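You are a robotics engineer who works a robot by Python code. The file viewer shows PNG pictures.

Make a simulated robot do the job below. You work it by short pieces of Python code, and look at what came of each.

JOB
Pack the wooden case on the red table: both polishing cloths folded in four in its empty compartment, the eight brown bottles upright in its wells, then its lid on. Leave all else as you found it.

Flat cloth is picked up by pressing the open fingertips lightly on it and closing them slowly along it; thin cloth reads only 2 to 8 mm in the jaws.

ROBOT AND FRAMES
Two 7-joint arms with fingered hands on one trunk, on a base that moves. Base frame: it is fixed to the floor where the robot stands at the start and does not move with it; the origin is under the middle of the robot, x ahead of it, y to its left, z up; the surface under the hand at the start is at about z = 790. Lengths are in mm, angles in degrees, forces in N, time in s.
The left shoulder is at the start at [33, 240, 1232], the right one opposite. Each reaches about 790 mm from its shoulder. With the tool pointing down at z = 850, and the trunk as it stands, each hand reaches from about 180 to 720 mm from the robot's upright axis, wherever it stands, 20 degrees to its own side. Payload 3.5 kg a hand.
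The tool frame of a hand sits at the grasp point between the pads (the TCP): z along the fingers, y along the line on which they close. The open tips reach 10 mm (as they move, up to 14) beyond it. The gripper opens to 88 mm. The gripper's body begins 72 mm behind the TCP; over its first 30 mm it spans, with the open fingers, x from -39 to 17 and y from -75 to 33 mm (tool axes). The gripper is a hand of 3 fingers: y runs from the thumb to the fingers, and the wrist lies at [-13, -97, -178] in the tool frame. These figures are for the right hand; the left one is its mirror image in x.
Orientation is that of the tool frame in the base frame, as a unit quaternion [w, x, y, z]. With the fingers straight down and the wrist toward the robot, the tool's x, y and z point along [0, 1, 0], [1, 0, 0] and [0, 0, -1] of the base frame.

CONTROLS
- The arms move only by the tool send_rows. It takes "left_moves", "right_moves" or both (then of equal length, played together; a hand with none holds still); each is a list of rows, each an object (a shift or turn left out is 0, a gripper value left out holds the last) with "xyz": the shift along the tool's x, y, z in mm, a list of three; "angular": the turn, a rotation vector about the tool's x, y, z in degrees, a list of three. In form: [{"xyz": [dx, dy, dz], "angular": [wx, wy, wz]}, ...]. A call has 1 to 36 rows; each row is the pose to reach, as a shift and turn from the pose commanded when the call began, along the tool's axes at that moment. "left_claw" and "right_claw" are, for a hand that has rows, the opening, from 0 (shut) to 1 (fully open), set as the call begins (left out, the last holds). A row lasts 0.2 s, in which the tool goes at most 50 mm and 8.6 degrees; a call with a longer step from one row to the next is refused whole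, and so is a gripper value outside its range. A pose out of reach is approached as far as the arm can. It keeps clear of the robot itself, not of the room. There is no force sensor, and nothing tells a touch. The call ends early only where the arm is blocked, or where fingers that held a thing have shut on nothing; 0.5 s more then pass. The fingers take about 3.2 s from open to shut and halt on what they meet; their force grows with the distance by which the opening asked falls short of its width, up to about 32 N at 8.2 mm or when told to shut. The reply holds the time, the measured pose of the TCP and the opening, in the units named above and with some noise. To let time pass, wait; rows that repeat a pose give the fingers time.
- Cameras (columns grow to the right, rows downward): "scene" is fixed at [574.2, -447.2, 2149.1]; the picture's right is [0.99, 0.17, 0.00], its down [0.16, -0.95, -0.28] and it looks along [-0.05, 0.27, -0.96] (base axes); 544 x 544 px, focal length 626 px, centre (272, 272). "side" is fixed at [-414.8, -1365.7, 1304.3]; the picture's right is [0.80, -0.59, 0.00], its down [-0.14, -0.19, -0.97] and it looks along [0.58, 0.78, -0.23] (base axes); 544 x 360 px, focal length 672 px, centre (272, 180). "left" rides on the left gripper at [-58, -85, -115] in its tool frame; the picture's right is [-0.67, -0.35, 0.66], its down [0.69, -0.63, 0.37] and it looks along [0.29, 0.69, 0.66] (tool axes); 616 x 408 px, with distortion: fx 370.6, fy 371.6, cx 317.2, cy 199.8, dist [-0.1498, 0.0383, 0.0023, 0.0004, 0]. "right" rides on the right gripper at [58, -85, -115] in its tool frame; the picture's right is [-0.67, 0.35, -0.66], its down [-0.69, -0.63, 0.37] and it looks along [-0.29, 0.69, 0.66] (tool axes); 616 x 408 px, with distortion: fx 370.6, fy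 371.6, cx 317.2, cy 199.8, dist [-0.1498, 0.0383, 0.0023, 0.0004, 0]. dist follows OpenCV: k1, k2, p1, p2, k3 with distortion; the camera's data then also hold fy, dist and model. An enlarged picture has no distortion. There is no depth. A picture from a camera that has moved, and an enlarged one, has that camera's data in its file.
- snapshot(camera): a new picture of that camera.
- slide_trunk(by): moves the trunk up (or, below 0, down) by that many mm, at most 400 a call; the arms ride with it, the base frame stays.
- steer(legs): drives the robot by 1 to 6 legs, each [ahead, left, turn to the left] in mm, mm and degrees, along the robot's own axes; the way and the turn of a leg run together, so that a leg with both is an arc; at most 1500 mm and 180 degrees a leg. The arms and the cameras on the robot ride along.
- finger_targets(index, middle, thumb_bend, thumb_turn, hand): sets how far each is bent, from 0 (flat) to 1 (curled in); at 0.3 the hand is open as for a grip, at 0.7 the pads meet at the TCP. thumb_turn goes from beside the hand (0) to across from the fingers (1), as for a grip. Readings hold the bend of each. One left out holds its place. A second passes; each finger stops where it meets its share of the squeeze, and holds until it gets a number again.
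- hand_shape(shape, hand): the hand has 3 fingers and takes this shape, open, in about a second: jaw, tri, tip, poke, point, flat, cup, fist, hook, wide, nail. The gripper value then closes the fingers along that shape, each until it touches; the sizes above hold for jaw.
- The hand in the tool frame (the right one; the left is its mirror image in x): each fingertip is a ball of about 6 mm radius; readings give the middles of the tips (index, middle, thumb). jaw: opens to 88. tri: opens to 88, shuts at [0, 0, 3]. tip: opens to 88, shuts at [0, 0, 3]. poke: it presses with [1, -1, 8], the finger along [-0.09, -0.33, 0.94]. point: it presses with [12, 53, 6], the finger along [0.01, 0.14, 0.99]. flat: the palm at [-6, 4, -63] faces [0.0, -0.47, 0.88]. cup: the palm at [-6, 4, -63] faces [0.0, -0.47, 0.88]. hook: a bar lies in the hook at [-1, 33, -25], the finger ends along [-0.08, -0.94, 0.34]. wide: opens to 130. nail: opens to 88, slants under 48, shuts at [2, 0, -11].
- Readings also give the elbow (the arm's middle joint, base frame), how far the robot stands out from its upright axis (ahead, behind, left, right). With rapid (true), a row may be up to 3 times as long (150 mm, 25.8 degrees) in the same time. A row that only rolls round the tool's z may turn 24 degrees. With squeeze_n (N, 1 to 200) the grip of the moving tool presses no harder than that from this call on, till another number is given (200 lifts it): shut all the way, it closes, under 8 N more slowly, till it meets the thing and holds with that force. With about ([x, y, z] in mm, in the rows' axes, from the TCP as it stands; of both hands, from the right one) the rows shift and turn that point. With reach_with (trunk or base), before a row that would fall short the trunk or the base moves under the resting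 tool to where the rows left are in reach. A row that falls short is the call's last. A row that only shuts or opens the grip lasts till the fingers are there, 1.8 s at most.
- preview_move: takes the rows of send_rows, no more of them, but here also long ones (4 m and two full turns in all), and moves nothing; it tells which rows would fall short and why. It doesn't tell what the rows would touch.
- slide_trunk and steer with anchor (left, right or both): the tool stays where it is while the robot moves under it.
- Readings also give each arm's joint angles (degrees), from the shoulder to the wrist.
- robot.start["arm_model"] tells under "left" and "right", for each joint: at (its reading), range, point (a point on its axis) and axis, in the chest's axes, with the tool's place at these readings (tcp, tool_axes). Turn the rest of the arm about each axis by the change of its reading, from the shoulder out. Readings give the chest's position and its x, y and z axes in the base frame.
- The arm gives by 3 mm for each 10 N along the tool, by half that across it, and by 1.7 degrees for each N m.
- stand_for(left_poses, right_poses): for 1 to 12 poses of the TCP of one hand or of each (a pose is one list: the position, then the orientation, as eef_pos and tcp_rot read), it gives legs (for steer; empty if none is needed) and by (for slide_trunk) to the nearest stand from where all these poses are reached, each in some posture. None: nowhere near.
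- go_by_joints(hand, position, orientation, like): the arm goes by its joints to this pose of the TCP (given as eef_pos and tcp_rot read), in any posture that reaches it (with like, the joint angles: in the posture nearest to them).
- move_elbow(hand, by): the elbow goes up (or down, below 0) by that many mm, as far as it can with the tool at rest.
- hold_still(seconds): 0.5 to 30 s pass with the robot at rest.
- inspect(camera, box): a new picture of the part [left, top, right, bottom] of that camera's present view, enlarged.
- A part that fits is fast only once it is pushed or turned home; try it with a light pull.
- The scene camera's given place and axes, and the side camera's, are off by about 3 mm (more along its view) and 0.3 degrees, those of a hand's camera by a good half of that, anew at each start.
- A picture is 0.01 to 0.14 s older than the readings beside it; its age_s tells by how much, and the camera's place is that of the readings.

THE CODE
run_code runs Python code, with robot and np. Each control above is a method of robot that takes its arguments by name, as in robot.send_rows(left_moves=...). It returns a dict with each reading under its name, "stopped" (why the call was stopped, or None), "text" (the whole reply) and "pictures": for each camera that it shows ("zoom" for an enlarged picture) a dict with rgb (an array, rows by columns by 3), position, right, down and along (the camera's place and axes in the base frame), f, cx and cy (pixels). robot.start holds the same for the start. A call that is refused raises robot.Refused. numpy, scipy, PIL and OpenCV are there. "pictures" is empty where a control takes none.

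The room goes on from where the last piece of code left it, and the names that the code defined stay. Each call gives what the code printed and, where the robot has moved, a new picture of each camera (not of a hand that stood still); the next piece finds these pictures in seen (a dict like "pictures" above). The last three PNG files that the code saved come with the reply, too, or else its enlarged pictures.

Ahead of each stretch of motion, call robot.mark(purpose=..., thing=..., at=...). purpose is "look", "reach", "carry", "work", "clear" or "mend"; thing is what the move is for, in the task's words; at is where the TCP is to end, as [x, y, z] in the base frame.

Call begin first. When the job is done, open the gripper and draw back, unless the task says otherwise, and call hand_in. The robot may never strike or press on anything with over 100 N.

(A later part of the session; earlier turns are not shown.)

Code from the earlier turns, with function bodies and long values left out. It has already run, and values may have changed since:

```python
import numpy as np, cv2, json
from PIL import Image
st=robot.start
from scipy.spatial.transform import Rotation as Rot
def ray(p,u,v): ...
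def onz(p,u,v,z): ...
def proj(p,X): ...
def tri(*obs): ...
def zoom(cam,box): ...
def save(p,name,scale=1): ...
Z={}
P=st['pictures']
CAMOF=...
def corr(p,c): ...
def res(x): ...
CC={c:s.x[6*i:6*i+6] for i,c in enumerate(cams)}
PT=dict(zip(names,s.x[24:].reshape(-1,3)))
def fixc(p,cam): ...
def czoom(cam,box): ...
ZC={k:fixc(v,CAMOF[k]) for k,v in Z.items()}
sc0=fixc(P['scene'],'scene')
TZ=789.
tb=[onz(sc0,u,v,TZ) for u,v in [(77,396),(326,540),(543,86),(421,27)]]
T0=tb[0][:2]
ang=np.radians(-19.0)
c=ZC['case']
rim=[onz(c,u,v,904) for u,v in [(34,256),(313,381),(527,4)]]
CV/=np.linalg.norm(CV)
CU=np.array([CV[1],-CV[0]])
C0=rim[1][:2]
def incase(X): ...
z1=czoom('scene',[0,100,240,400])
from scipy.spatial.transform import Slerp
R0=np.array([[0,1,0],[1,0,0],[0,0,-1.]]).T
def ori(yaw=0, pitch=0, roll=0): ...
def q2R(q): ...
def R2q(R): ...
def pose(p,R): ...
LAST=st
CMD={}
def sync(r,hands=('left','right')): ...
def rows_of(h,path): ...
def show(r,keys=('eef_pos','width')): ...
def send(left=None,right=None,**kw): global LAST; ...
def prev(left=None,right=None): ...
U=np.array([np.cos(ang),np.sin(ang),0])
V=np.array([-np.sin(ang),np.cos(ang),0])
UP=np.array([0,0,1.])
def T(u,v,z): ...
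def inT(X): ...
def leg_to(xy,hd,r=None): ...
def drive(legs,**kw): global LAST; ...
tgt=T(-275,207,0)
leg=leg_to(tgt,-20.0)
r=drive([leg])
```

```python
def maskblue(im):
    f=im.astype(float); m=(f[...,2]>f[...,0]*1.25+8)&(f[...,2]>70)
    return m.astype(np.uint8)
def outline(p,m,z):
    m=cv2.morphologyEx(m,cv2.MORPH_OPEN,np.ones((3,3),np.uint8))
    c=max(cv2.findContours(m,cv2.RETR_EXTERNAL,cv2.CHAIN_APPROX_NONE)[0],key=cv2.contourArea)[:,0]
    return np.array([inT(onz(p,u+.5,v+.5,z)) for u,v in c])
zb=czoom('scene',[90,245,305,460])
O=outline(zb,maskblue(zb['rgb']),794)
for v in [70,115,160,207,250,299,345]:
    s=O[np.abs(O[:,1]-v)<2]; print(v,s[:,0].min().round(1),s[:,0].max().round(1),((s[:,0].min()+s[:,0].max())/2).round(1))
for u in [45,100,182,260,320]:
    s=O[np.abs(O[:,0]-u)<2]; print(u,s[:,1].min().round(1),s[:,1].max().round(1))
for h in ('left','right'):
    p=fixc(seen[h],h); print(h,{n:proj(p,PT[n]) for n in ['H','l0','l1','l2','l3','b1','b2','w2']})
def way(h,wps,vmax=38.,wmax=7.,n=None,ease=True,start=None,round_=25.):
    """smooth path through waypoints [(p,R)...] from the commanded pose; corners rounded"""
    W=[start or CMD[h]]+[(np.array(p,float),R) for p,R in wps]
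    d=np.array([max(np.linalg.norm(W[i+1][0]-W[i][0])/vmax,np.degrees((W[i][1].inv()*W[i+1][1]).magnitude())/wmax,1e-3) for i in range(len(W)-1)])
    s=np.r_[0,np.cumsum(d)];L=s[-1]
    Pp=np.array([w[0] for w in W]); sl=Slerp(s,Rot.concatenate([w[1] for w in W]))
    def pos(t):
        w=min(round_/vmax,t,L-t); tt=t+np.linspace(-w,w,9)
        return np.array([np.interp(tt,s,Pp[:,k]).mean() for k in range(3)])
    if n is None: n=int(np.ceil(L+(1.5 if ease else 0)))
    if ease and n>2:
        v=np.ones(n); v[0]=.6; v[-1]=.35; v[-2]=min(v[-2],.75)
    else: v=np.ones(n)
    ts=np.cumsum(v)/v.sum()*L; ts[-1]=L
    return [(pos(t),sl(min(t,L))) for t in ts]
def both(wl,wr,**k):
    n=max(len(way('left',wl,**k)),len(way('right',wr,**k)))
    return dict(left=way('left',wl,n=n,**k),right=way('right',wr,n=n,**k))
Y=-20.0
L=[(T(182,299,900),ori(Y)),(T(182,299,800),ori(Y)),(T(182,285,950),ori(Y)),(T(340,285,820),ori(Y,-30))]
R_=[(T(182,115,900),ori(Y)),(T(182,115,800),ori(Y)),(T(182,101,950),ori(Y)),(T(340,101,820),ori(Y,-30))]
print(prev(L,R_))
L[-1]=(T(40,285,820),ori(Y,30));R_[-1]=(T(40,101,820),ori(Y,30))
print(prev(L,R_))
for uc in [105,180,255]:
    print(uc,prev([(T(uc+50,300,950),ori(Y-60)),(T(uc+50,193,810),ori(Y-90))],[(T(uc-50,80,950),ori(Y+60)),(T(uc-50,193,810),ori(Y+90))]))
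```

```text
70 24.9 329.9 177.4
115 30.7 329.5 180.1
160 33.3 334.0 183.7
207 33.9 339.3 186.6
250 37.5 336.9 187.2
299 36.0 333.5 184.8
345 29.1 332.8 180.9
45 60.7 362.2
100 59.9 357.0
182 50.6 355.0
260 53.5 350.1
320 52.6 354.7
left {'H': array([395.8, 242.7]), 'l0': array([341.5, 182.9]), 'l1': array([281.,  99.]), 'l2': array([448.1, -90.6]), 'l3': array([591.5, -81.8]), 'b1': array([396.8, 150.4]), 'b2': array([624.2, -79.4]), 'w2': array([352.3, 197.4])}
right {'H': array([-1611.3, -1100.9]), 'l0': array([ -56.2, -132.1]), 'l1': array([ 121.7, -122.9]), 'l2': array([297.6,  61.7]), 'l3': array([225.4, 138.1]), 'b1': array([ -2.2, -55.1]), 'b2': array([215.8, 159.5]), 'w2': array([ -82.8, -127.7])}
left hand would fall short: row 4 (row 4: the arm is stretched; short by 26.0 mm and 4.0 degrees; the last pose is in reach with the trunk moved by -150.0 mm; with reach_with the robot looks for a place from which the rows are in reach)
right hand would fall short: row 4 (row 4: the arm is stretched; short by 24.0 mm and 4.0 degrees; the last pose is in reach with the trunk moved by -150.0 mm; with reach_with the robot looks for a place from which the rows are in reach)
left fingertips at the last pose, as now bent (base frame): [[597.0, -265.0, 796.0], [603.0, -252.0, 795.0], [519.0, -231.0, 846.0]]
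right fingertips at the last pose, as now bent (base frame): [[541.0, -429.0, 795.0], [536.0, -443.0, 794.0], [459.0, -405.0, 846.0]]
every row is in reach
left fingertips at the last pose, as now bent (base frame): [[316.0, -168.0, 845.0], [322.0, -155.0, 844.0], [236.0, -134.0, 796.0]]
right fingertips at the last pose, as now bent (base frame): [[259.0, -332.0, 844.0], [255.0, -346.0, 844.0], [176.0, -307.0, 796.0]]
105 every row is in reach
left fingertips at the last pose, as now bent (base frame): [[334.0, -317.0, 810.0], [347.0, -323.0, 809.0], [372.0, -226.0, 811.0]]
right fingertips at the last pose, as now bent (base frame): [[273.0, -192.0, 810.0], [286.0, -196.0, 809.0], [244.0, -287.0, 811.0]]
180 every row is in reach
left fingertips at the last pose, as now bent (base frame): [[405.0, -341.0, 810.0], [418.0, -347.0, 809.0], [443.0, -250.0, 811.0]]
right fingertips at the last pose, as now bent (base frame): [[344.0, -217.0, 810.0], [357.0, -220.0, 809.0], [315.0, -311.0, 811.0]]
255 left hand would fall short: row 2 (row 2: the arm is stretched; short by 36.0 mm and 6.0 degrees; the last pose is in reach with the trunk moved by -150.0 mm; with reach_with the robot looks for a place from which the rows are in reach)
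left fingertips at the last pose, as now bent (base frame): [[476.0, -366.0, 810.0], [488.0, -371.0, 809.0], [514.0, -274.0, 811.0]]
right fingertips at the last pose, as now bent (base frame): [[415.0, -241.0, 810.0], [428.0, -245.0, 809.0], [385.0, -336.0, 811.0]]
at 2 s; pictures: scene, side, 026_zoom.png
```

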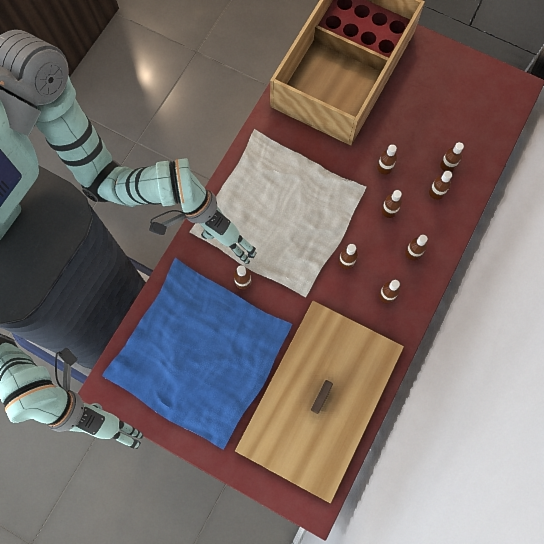

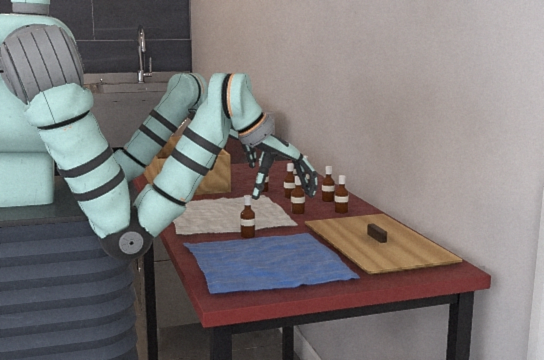

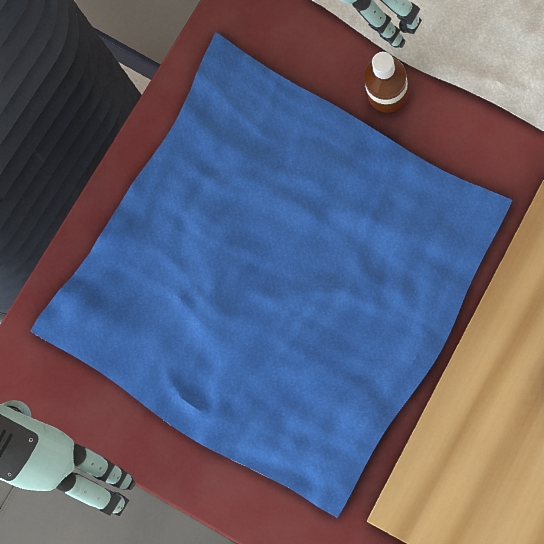

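```python
gl=T(182,299,0);gr=T(179.5,113,0)
def atz(p,z): q=np.array(p,float); q[2]=z; return q
def mk(purpose,thing,p): robot.mark(purpose=purpose,thing=thing,at=[round(float(a),1) for a in p])
mk('reach','blue polishing cloth',atz(gl,802))
r=send(**both([(atz(gl,925),ori(Y)),(atz(gl,818),ori(Y))],[(atz(gr,925),ori(Y)),(atz(gr,818),ori(Y))]),left_claw=.57,right_claw=.57)
def tips(r,h):
    return np.array(r[h+'_eef_pos'])+q2R(r[h+'_tcp_rot']).apply(np.array(r[h+'_fingertips']))
for h in ('left','right'): print(r[h+'_fingertips'],r[h+'_bend'],tips(r,h)[:,2],r[h+'_elbow'])
Image.fromarray(zoom('side',[190,170,350,276])['rgb']).save('a.png')
```

```text
t 5.1 stop None L [ 415.5 -181.5  820.5] w52.5 R [ 352.5 -356.   819.7] w52.5
[[-5.1, 31.5, 3.5], [9.2, 30.9, 3.1], [0.2, -31.7, 2.6]] [0.47, 0.47, 0.45, 0.99] [817.  817.4 817.9] [186.0, 110.0, 953.0]
[[4.8, 31.3, 3.7], [-8.7, 31.2, 3.0], [0.0, -32.0, 3.0]] [0.47, 0.47, 0.45, 0.99] [816.  816.7 816.7] [-4.0, -450.0, 958.0]
at 5 s; pictures: scene, right, left, side, a.png
```

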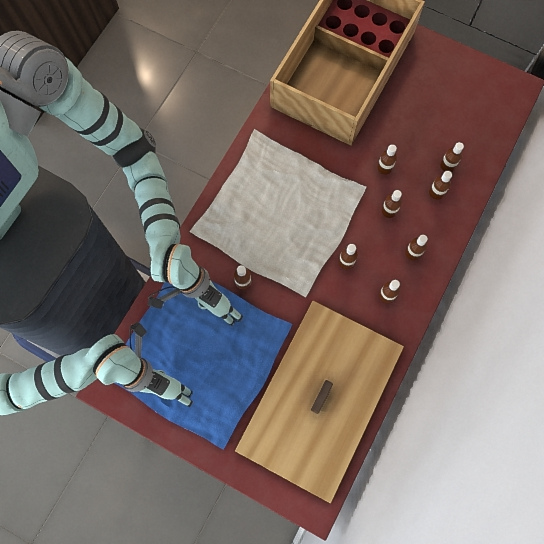

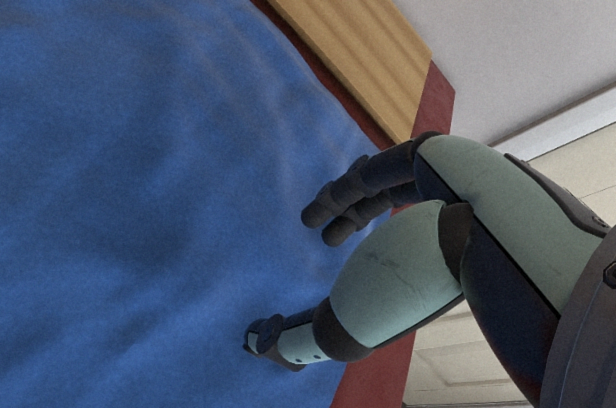

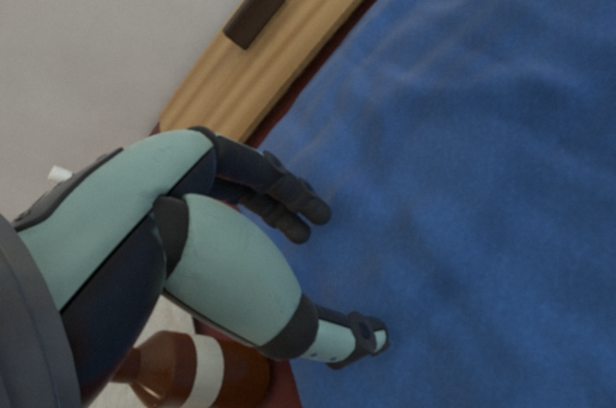

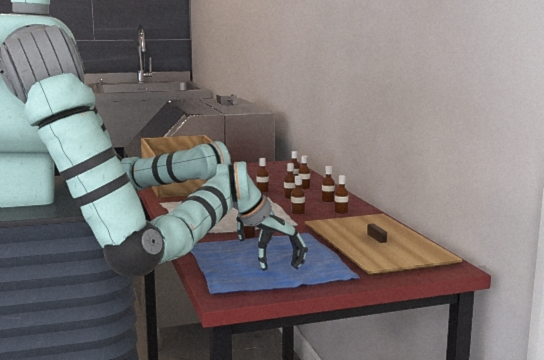

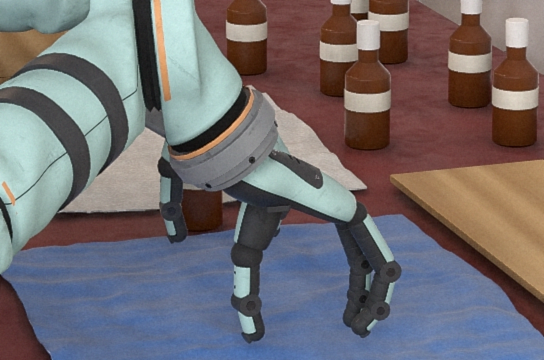

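```python
print([ (h,CMD[h][0]) for h in CMD])
zs=[811,805,801,799]
r=send(left=[(atz(gl,z),ori(Y)) for z in zs],right=[(atz(gr,z),ori(Y)) for z in zs])
for h in ('left','right'): print(r[h+'_fingertips'],r[h+'_bend'],tips(r,h)[:,2],r[h+'_tcp_rot'])
Image.fromarray(zoom('side',[235,225,325,285])['rgb']).save('a.png')
Image.fromarray(zoom('right',[190,170,400,400])['rgb']).save('b.png')
```

```text
[('left', array([ 417.5, -179.5,  818. ])), ('right', array([ 354.6, -354.6,  818. ]))]
t 6.4 stop None L [ 415.5 -181.8  801.2] w52.5 R [ 352.2 -356.2  801.1] w52.5
[[-5.1, 31.5, 3.5], [9.2, 30.9, 3.1], [0.2, -31.7, 2.6]] [0.47, 0.47, 0.45, 0.99] [797.7 798.1 798.6] [-0.001, 0.82, 0.572, 0.001]
[[4.8, 31.3, 3.7], [-8.7, 31.2, 3.0], [0.0, -32.0, 3.0]] [0.47, 0.47, 0.45, 0.99] [797.4 798.1 798.1] [-0.001, 0.819, 0.574, 0.001]
at 6 s; pictures: scene, right, left, side, a.png, b.png
```

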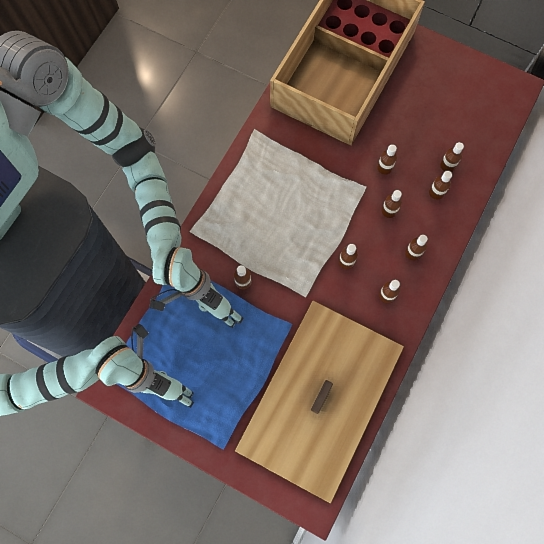

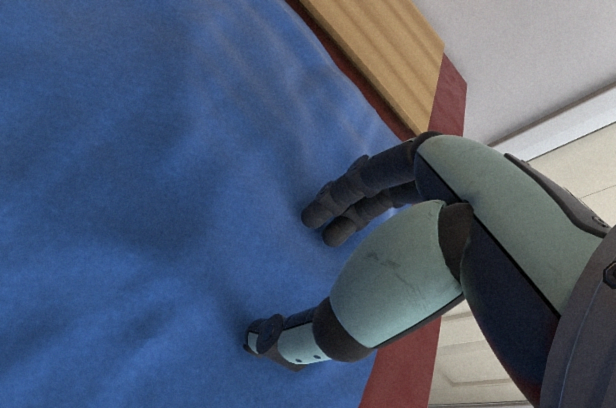

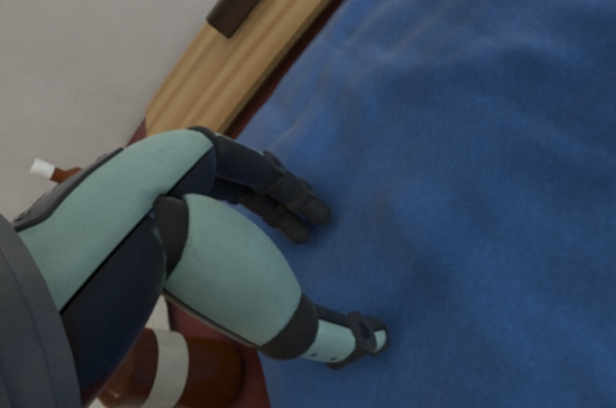

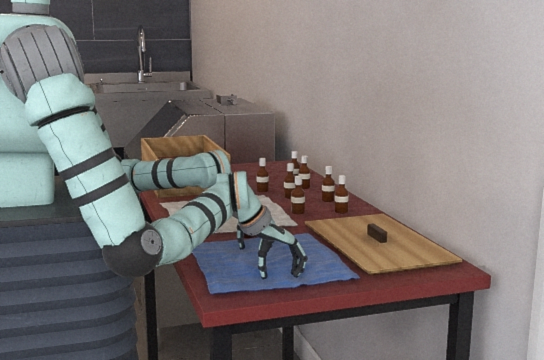

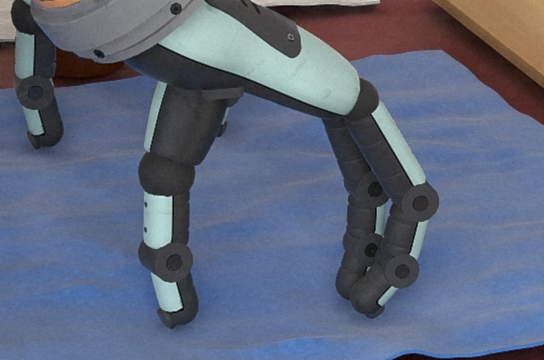

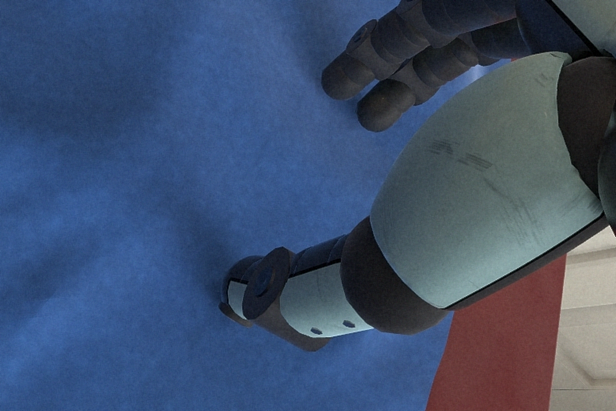

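```python
for h in ('left','right'): CMD[h]=(CMD[h][0]+np.array([-2.1,-1.9,2.2]),CMD[h][1])
zs=[798]
r=send(left=[(atz(gl,z),ori(Y)) for z in zs],right=[(atz(gr,z),ori(Y)) for z in zs])
for h in ('left','right'): print(CMD[h][0],r[h+'_fingertips'],r[h+'_bend'],tips(r,h)[:,2],r[h+'_tcp_rot'])
Image.fromarray(zoom('side',[235,225,325,285])['rgb']).save('a.png')
```

```text
t 7.0 stop None L [ 416.8 -180.3  800.3] w51.2 R [ 354.2 -354.4  800.3] w49.8
[ 417.5 -179.5  798. ] [[-5.1, 30.2, 4.0], [8.8, 29.6, 2.8], [-1.0, -31.1, 2.9]] [0.48, 0.48, 0.45, 0.99] [796.3 797.5 797.4] [0.0, 0.82, 0.572, 0.001]
[ 354.6 -354.6  798. ] [[5.3, 30.1, 4.7], [-9.3, 30.2, 2.9], [-1.1, -30.8, 3.5]] [0.48, 0.48, 0.46, 1.0] [795.7 797.4 796.7] [0.0, 0.819, 0.574, 0.002]
at 7 s; pictures: scene, right, left, side, a.png
```

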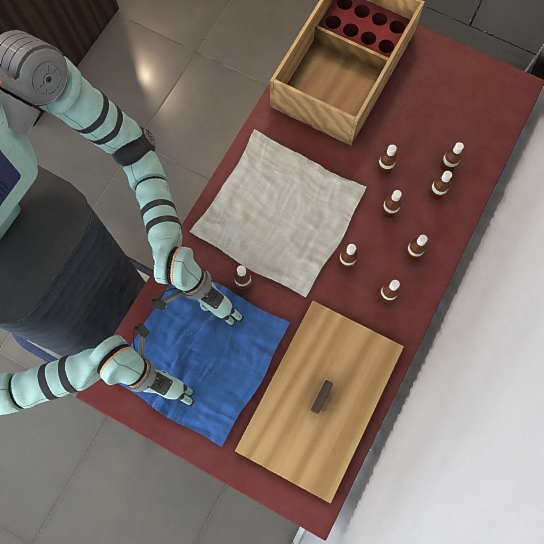

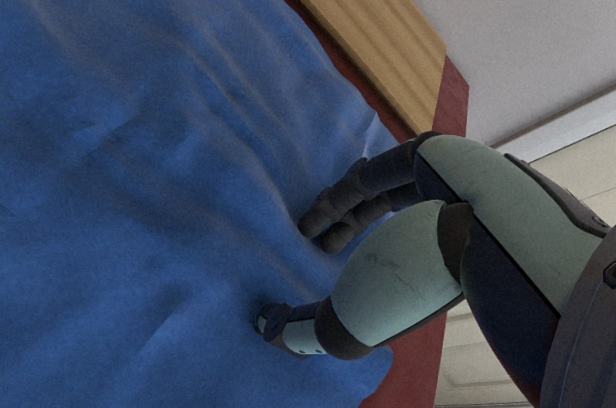

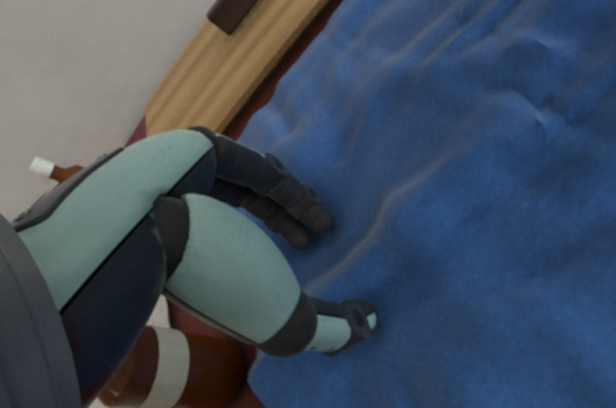

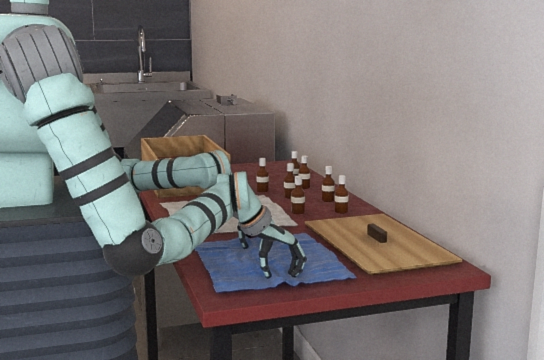

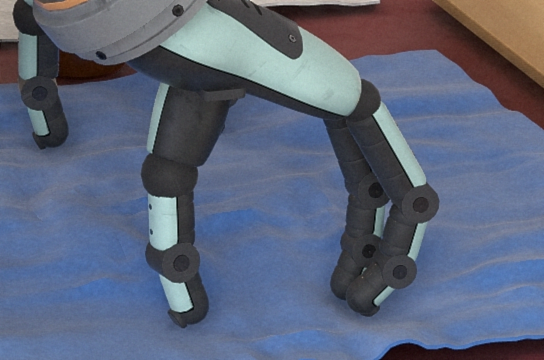

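```python
zb=czoom('scene',[90,245,305,460])
O=outline(zb,maskblue(zb['rgb']),794)
for v in [70,115,160,207,250,299,345]:
    s=O[np.abs(O[:,1]-v)<2]; print(v,s[:,0].min().round(1),s[:,0].max().round(1),((s[:,0].min()+s[:,0].max())/2).round(1))
zoom('side',[165,190,375,329]);
```

```text
70 109.5 321.8 215.7
115 214.2 321.0 267.6
160 71.9 325.3 198.6
207 45.4 330.7 188.0
250 67.8 328.9 198.4
299 87.1 324.2 205.7
345 147.1 323.5 235.3
at 8 s; pictures: 043_zoom.png, 044_zoom.png
```

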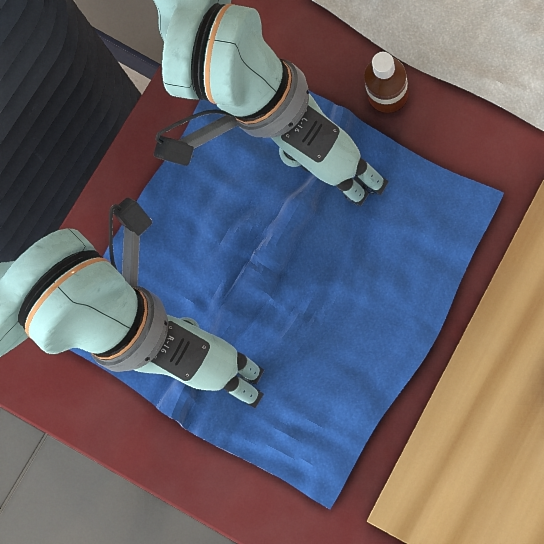

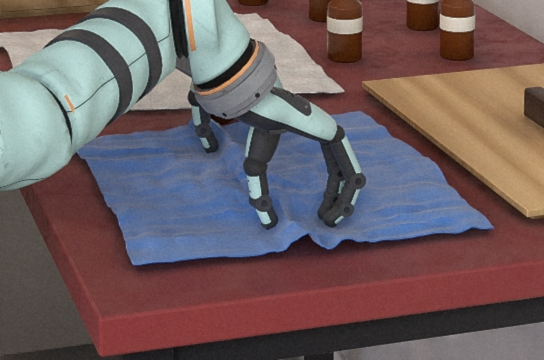

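```python
mk('work','blue polishing cloth: pinch its middle line',atz(gl,799))
zs=[798.5,799]
r=send(left=[(atz(gl,z),ori(Y)) for z in [798.5]*9],right=[(atz(gr,z),ori(Y)) for z in [798.5]*9],left_claw=0,right_claw=0)
for h in ('left','right'): print(CMD[h][0],r[h+'_fingertips'],r[h+'_bend'],tips(r,h)[:,2],r[h+'_tcp_rot'])
Image.fromarray(zoom('side',[185,200,365,320])['rgb']).save('a.png')
```

```text
STOPPED time_s: 9.2
left_eef_pos: [417.3, -179.4, 798.7]
left_tcp_rot: [-0.001, 0.82, 0.573, 0.001]
left_width: 5.6
left_shape: jaw
left_bend: [0.71, 0.71, 0.72, 1.0]
left_fingertips: [[-4.8, 5.2, 2.4], [9.0, 5.4, 2.1], [1.1, 6.2, -3.7]]
left_joint angles: [18.6, 15.4, -35.1, 98.1, 21.7, -86.5, 68.6]
left_elbow: [185.0, 114.0, 953.0]
right_eef_pos: [355.0, -353.9, 799.1]
right_tcp_rot: [-0.001, 0.819, 0.574, 0.001]
right_width: 9.2
right_shape: jaw
right_bend: [0.7, 0.7, 0.67, 1.0]
right_fingertips: [[5.0, 7.7, 2.6], [-9.0, 7.7, 0.4], [-0.8, -1.5, -2.1]]
right_joint angles: [21.1, 15.7, -38.7, 96.9, 22.3, -87.6, 73.5]
right_elbow: [-4.0, -449.0, 958.0]
left joints allow a turn about the tool's z of: [290.0, -40.0]
right joints allow a turn about the tool's z of: [40.0, -180.0]
trunk travel left (down, up): [-308.0, 146.0]
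robot x, y, heading: [-40.4, -120.7, -19.7]
stands out: [500.0, 260.0, 370.0, 370.0]
chest position: [-52.8, -116.4, 1232.7]
chest axes: [[0.9391, -0.3383, -0.0601], [0.3389, 0.9408, -0.0002], [0.0566, -0.0202, 0.9982]]
stopped in row 4 (left hand): the held thing left the tool; the commanded pose is now the measured one
Traceback (most recent call last):
  File "code16", line 4, in <module>
    r=send(left=[(atz(gl,z),ori(Y)) for z in [798.5]*9],right=[(atz(gr,z),ori(Y)) for z in [798.5]*9],left_claw=0,right_claw=0)
  File "code9", line 29, in send
    print('STOPPED',r['text']); sync(r,[h for h,p in (('left',left),('right',right)) if p is not None]); raise RuntimeError('stopped')
                                                                                                         ^^^^^^^^^^^^^^^^^^^^^^^^^^^^^
RuntimeError: stopped
at 9 s; pictures: scene, right, left, side
```

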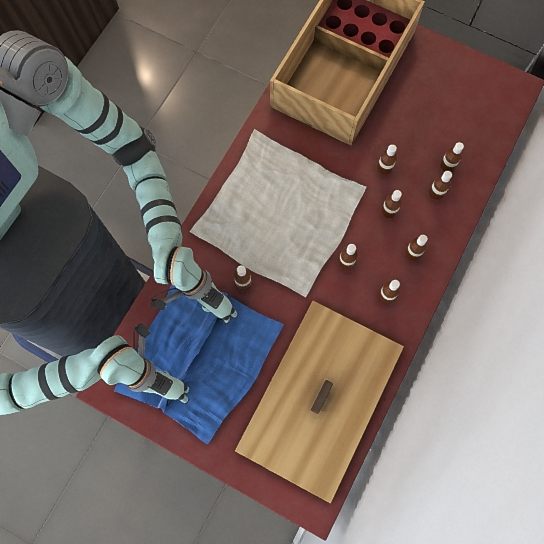

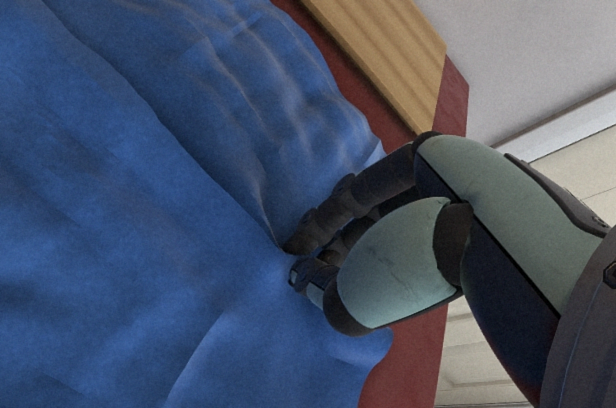

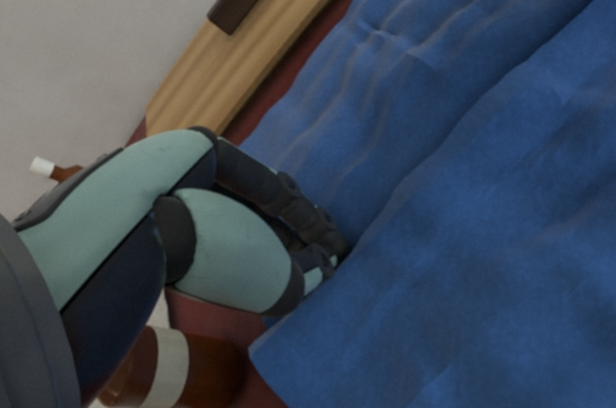

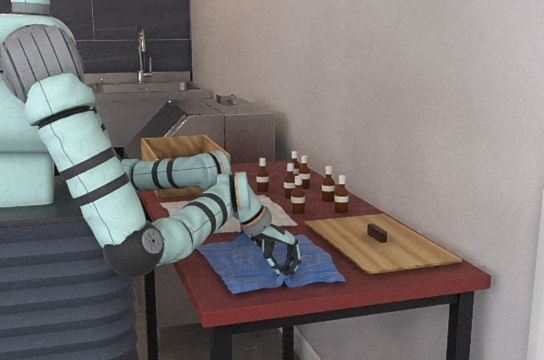

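```python
a=zoom('left',[230,180,420,340])['rgb'];b=zoom('right',[210,180,400,340])['rgb']
def bright(im,g=.6): return (255*(im/255.)**g).astype(np.uint8)
save(bright(a),'a.png');save(bright(b),'b.png');save(bright(zoom('side',[225,225,325,295])['rgb'],.8),'c.png')
```

```text
at 9 s; pictures: a.png, b.png, c.png
```

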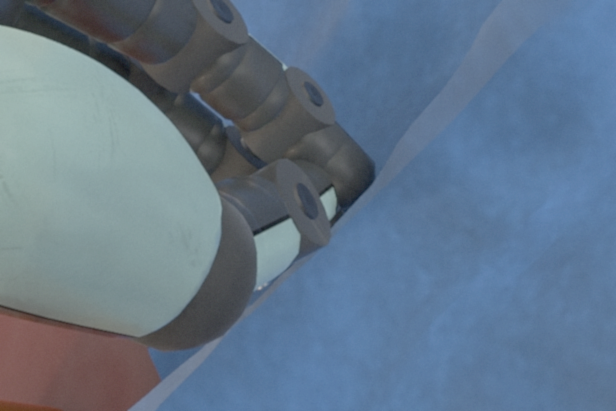

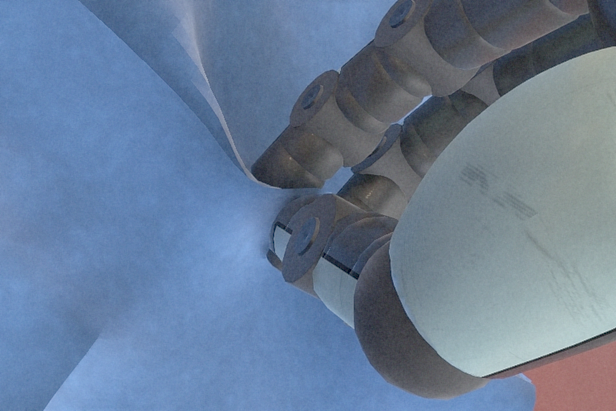

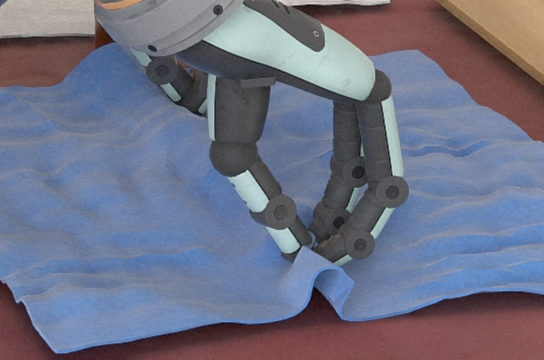

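```python
zb=czoom('scene',[100,255,300,455]); save(bright(zb['rgb'],.8),'a.png')
z2=czoom('scene',[170,270,260,360]); save(bright(z2['rgb'],.7),'b.png')
pl=fixc(robot.snapshot(camera='left')['pictures']['left'],'left')
for z in [800,805,810,815]: print(z,[inT(onz(pl,u,v,z))[:2] for u,v in [(400,185),(355,245),(300,305),(255,348)]])
r=LAST
print([inT(x) for x in tips(r,'left')],[inT(x) for x in tips(r,'right')])
O=outline(zb,maskblue(zb['rgb']),794)
for v in [70,115,160,207,250,299,345]:
    s=O[np.abs(O[:,1]-v)<2]; print(v,s[:,0].min().round(1),s[:,0].max().round(1))
```

```text
800 [array([188.7, 255. ]), array([183.1, 284.4]), array([180.2, 320.2]), array([179.8, 352.3])]
805 [array([184.7, 254.4]), array([179.2, 282.6]), array([176.5, 316.7]), array([176.1, 347.5])]
810 [array([180.6, 253.9]), array([175.4, 280.7]), array([172.8, 313.3]), array([172.4, 342.7])]
815 [array([176.5, 253.3]), array([171.6, 278.8]), array([169.1, 309.9]), array([168.7, 337.8])]
[array([186.9, 294.2, 796.3]), array([187.4, 308. , 796.6]), array([188. , 300.1, 802.4])] [array([187.5, 118.7, 796.5]), array([187.2, 104.7, 798.7]), array([178.2, 113. , 801.2])]
70 68.5 297.8
115 198.9 302.0
160 72.6 312.2
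207 59.6 318.7
250 67.6 316.9
299 85.9 315.5
345 179.3 315.4
at 9 s; pictures: a.png, b.png
```

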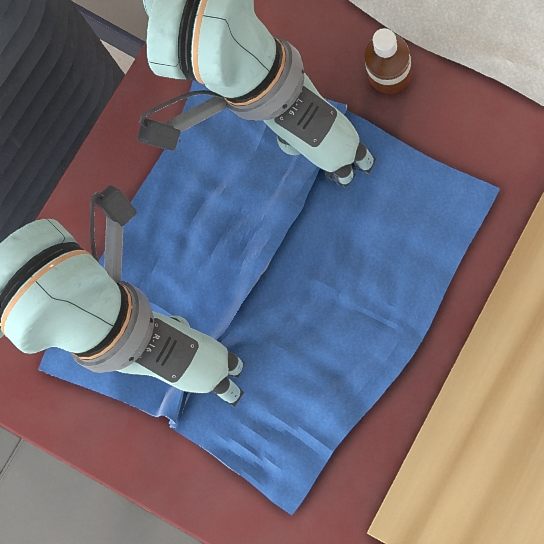

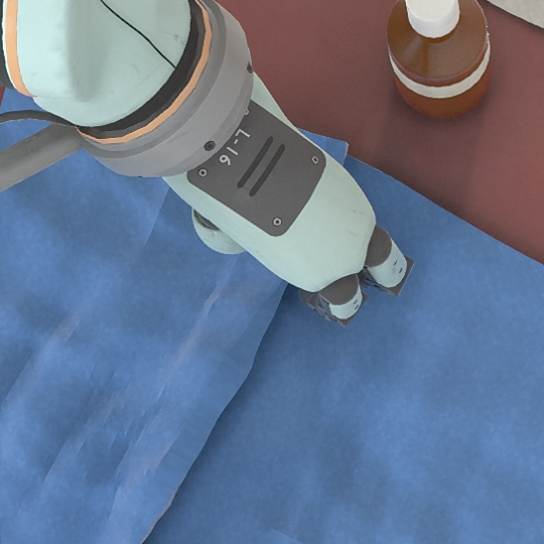

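```python
mk('mend','blue polishing cloth: left pinch slipped',T(176,299,822))
r=send(left=[(T(182,299,808),ori(Y)),(T(179,299,818),ori(Y)),(T(176,299,822),ori(Y))])
for h in ('left','right'): print(CMD[h][0],r[h+'_fingertips'],r[h+'_bend'],tips(r,h)[:,2])
a=zoom('left',[230,180,420,340])['rgb'];save(bright(a),'a.png')
```

```text
t 10.5 stop None L [ 411.8 -177.3  821.8] w0.0 R [ 355.  -353.9  800.2] w3.3
[ 411.8 -177.6  822. ] [[-6.0, 0.6, 2.7], [8.7, -6.2, -1.3], [1.2, 7.8, -2.0]] [0.71, 0.75, 0.7, 1.0] [819.1 823.1 823.8]
[ 355.  -353.9  799.1] [[5.1, 5.7, 2.5], [-12.1, 6.2, 2.3], [-2.3, -1.1, -1.0]] [0.7, 0.7, 0.69, 1.0] [797.7 797.9 801.2]
at 11 s; pictures: scene, right, left, side, a.png
```

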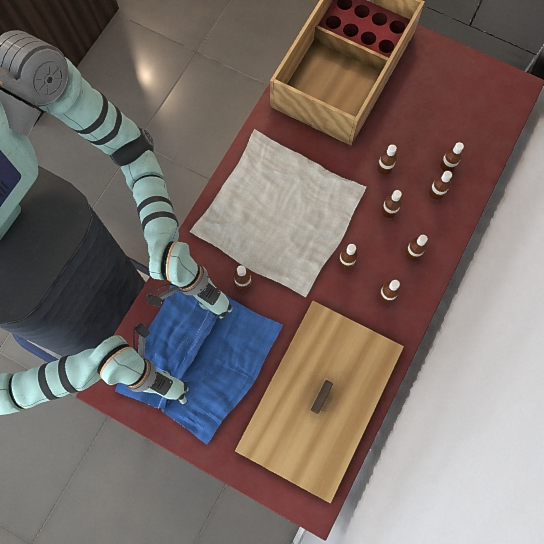

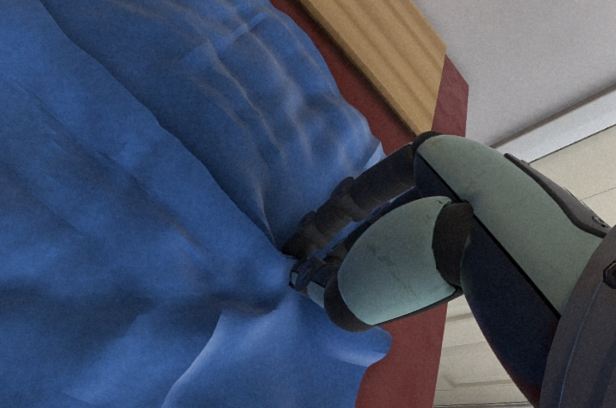

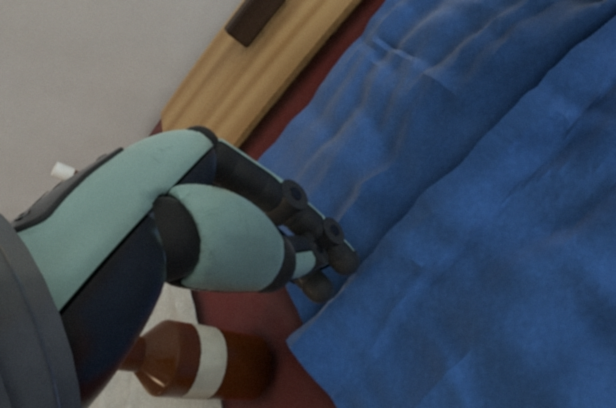

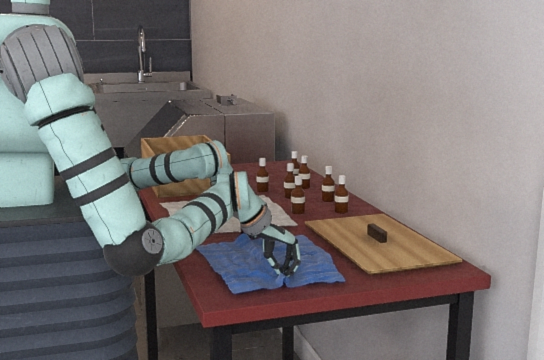

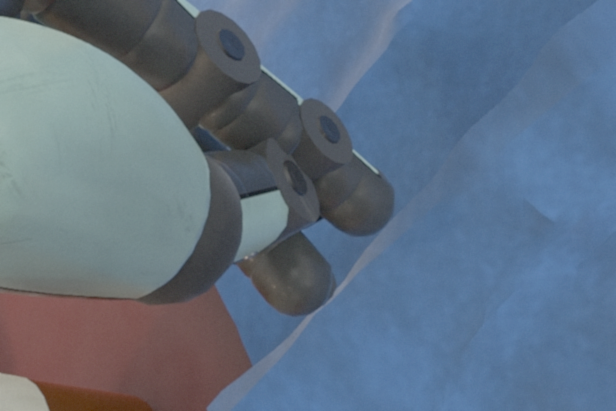

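```python
zb=czoom('scene',[100,255,300,455]); save(bright(zb['rgb'],.8),'a.png')
zs_=czoom('side',[185,200,365,320]); save(bright(zs_['rgb'],.8),'b.png')
O=outline(zb,maskblue(zb['rgb']),794)
for v in [65,70,80,115,160,180,207,230,250,270,299,320,345]:
    s=O[np.abs(O[:,1]-v)<2]; print(v,s[:,0].min().round(1),s[:,0].max().round(1))
pl=fixc(robot.snapshot(camera='left')['pictures']['left'],'left')
for z in [798,803,808]: print(z,[inT(onz(pl,u,v,z))[:2] for u,v in [(430,183),(365,258),(288,341)]])
```

```text
65 63.8 297.0
70 68.5 297.2
80 130.6 297.5
115 198.9 301.7
160 72.6 312.5
180 64.6 316.4
207 58.8 319.0
230 59.4 318.2
250 59.3 316.9
270 56.9 315.8
299 71.7 315.4
320 200.8 315.5
345 298.0 313.6
798 [array([191.3, 247.4]), array([186.3, 292.8]), array([181. , 352.2])]
803 [array([187.6, 247.2]), array([182.8, 291. ]), array([177.7, 348.2])]
808 [array([184., 247.]), array([179.3, 289.2]), array([174.4, 344.3])]
at 11 s; pictures: a.png, b.png
```

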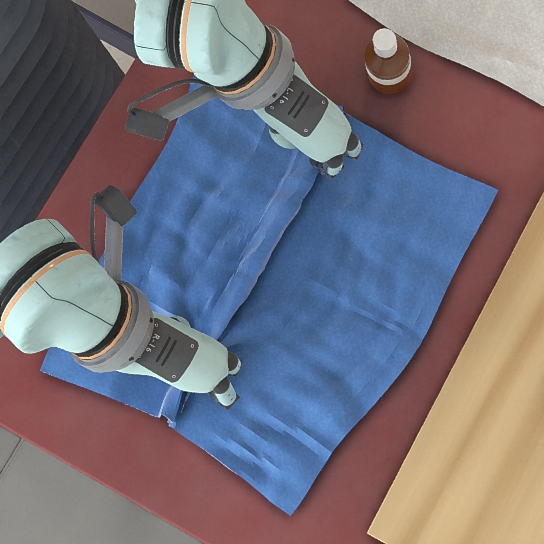

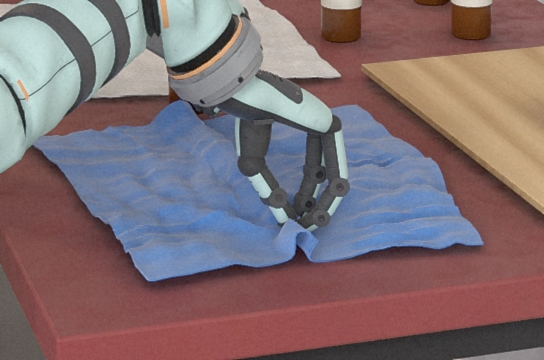

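```python
gl=T(180,299,0)
r=send(left=[(T(177,299,822),ori(Y)),(T(178,299,822),ori(Y)),(T(179,299,822),ori(Y)),(T(180,299,821),ori(Y)),(atz(gl,819),ori(Y)),(atz(gl,815),ori(Y)),(atz(gl,809),ori(Y)),(atz(gl,803),ori(Y)),(atz(gl,800),ori(Y))],left_claw=.5)
print(r['left_fingertips'],r['left_bend'],tips(r,'left')[:,2])
a=zoom('left',[230,180,420,380])['rgb'];save(bright(a),'a.png')
```

```text
t 13.4 stop None L [ 415.7 -178.8  800.5] w44.6 R [ 355.  -353.8  800.2] w3.3
[[-4.7, 28.1, 3.1], [10.1, 29.3, 2.9], [0.0, -28.7, 2.8]] [0.5, 0.5, 0.51, 1.0] [797.4 797.6 797.7]
at 13 s; pictures: scene, left, side, a.png
```

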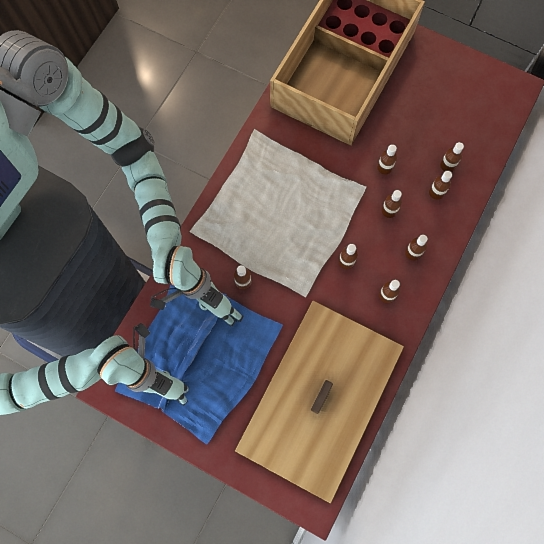

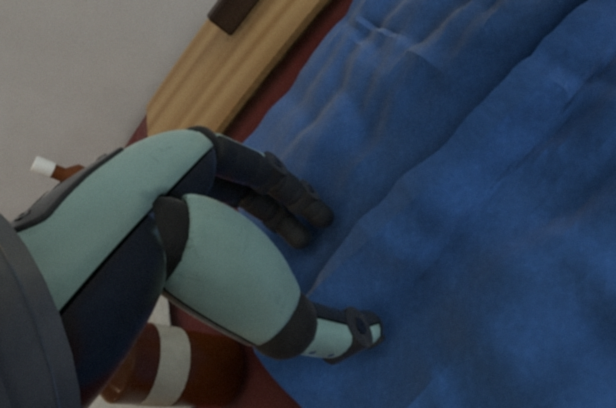

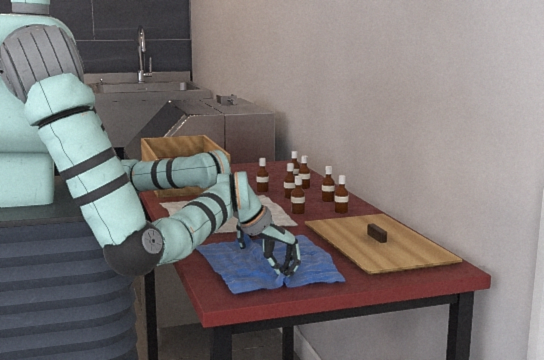

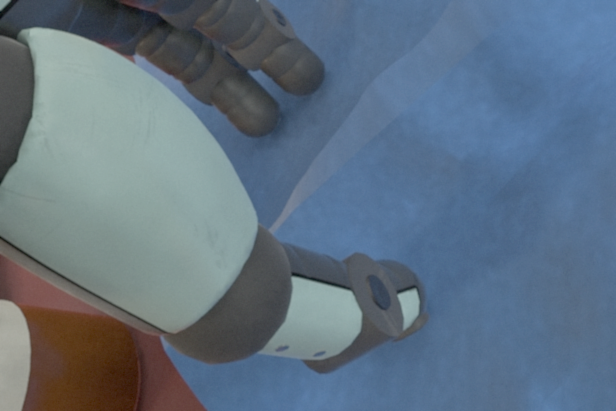

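```python
r=send(left=[(atz(gl,800),ori(Y))]*2,left_claw=0,squeeze_n=7)
print(r['left_fingertips'],r['left_bend'],tips(r,'left')[:,2])
a=zoom('left',[230,180,420,380])['rgb'];save(bright(a),'a.png')
```

```text
t 15.8 stop None L [ 415.5 -179.   801.6] w0.0 R [ 354.9 -353.8  800.2] w3.3
[[-5.6, 2.4, 4.2], [8.6, 2.4, 4.1], [-0.7, -10.7, 3.4]] [0.69, 0.71, 0.7, 1.0] [797.4 797.5 798.2]
at 16 s; pictures: scene, left, side, a.png
```

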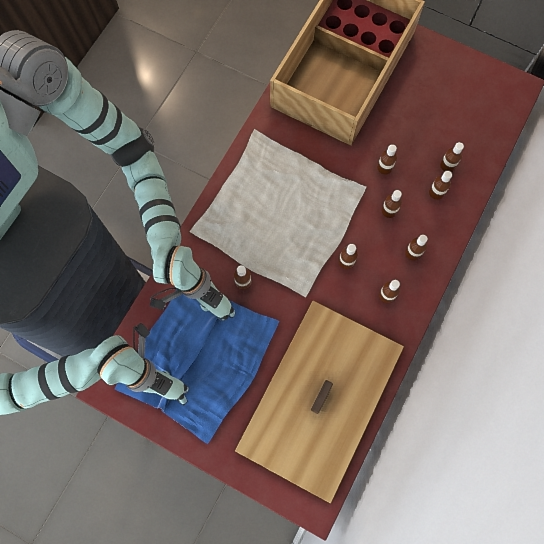

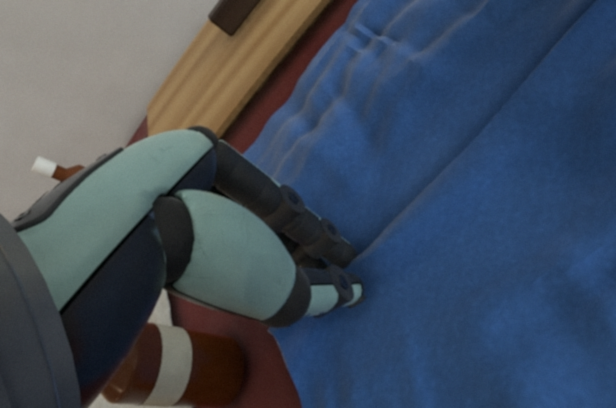

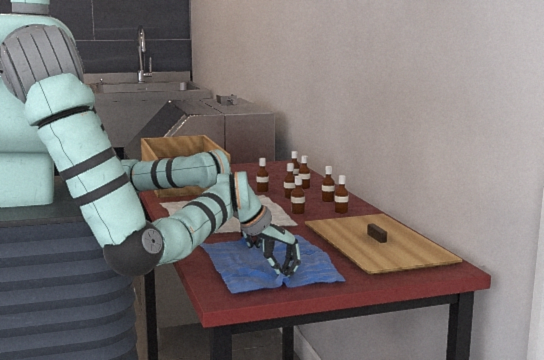

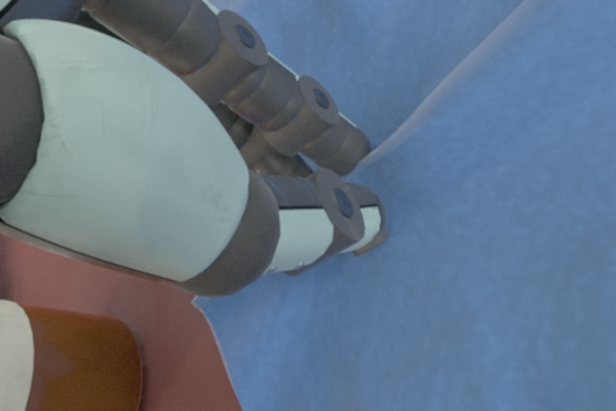

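```python
mk('work','blue polishing cloth: first fold, lift by the middle line',T(182,285,950))
zs=[804,811,821,835,850,860]
r=send(left=[(T(180,299-(z-800)*.1,z),ori(Y)) for z in zs],right=[(T(180,114-(z-800)*.1,z),ori(Y)) for z in zs],squeeze_n=8)
for h in ('left','right'): print(r[h+'_fingertips'],r[h+'_bend'])
save(bright(zoom('side',[185,180,365,300])['rgb'],.8),'a.png')
```

```text
t 17.5 stop None L [ 413.1 -184.6  860.3] w0.0 R [ 353.3 -359.3  860.2] w0.0
[[-5.9, 1.5, 3.1], [7.9, 2.1, 4.3], [0.1, -9.1, 4.0]] [0.7, 0.71, 0.7, 1.0]
[[6.1, 4.3, 4.5], [-10.0, 6.5, 4.7], [-1.7, -3.4, 0.6]] [0.7, 0.69, 0.72, 1.0]
at 18 s; pictures: scene, right, left, side, a.png
```

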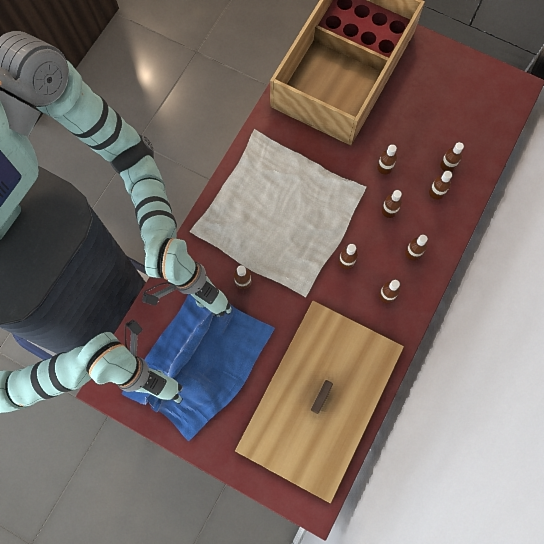

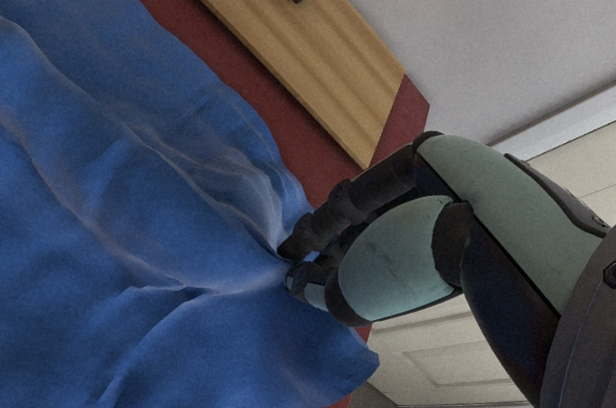

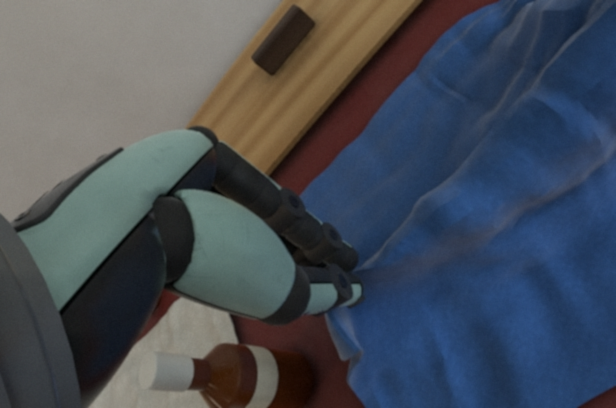

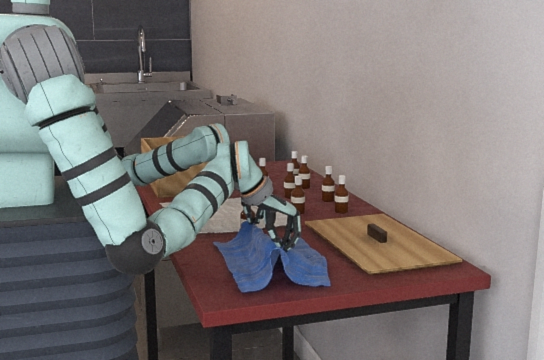

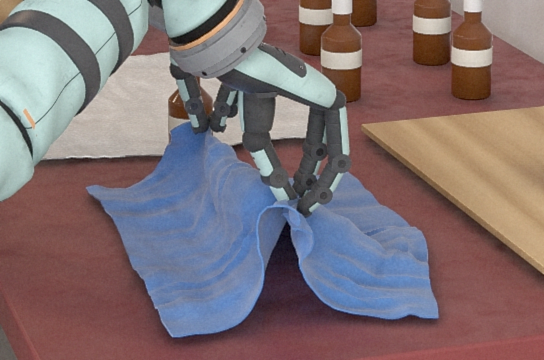

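```python
r=send(**both([(T(200,288,915),ori(Y)),(T(245,286,958),ori(Y))],[(T(200,98,915),ori(Y)),(T(245,93,958),ori(Y))],vmax=20))
for h in ('left','right'): print(r[h+'_fingertips'],r[h+'_bend'])
zs_=czoom('side',[205,160,385,300]);save(bright(zs_['rgb'],.8),'a.png')
zb=czoom('scene',[100,255,300,455]); save(bright(zb['rgb'],.8),'b.png')
```

```text
t 20.3 stop None L [ 472.8 -212.8  958. ] w0.0 R [ 409.9 -394.8  957.3] w0.3
[[-5.9, 1.5, 3.1], [7.9, 2.1, 4.3], [0.1, -9.1, 4.0]] [0.7, 0.71, 0.7, 1.0]
[[6.1, 4.3, 4.5], [-10.0, 6.5, 4.7], [-1.7, -3.4, 0.6]] [0.7, 0.69, 0.72, 1.0]
at 20 s; pictures: scene, right, left, side, a.png, b.png
```

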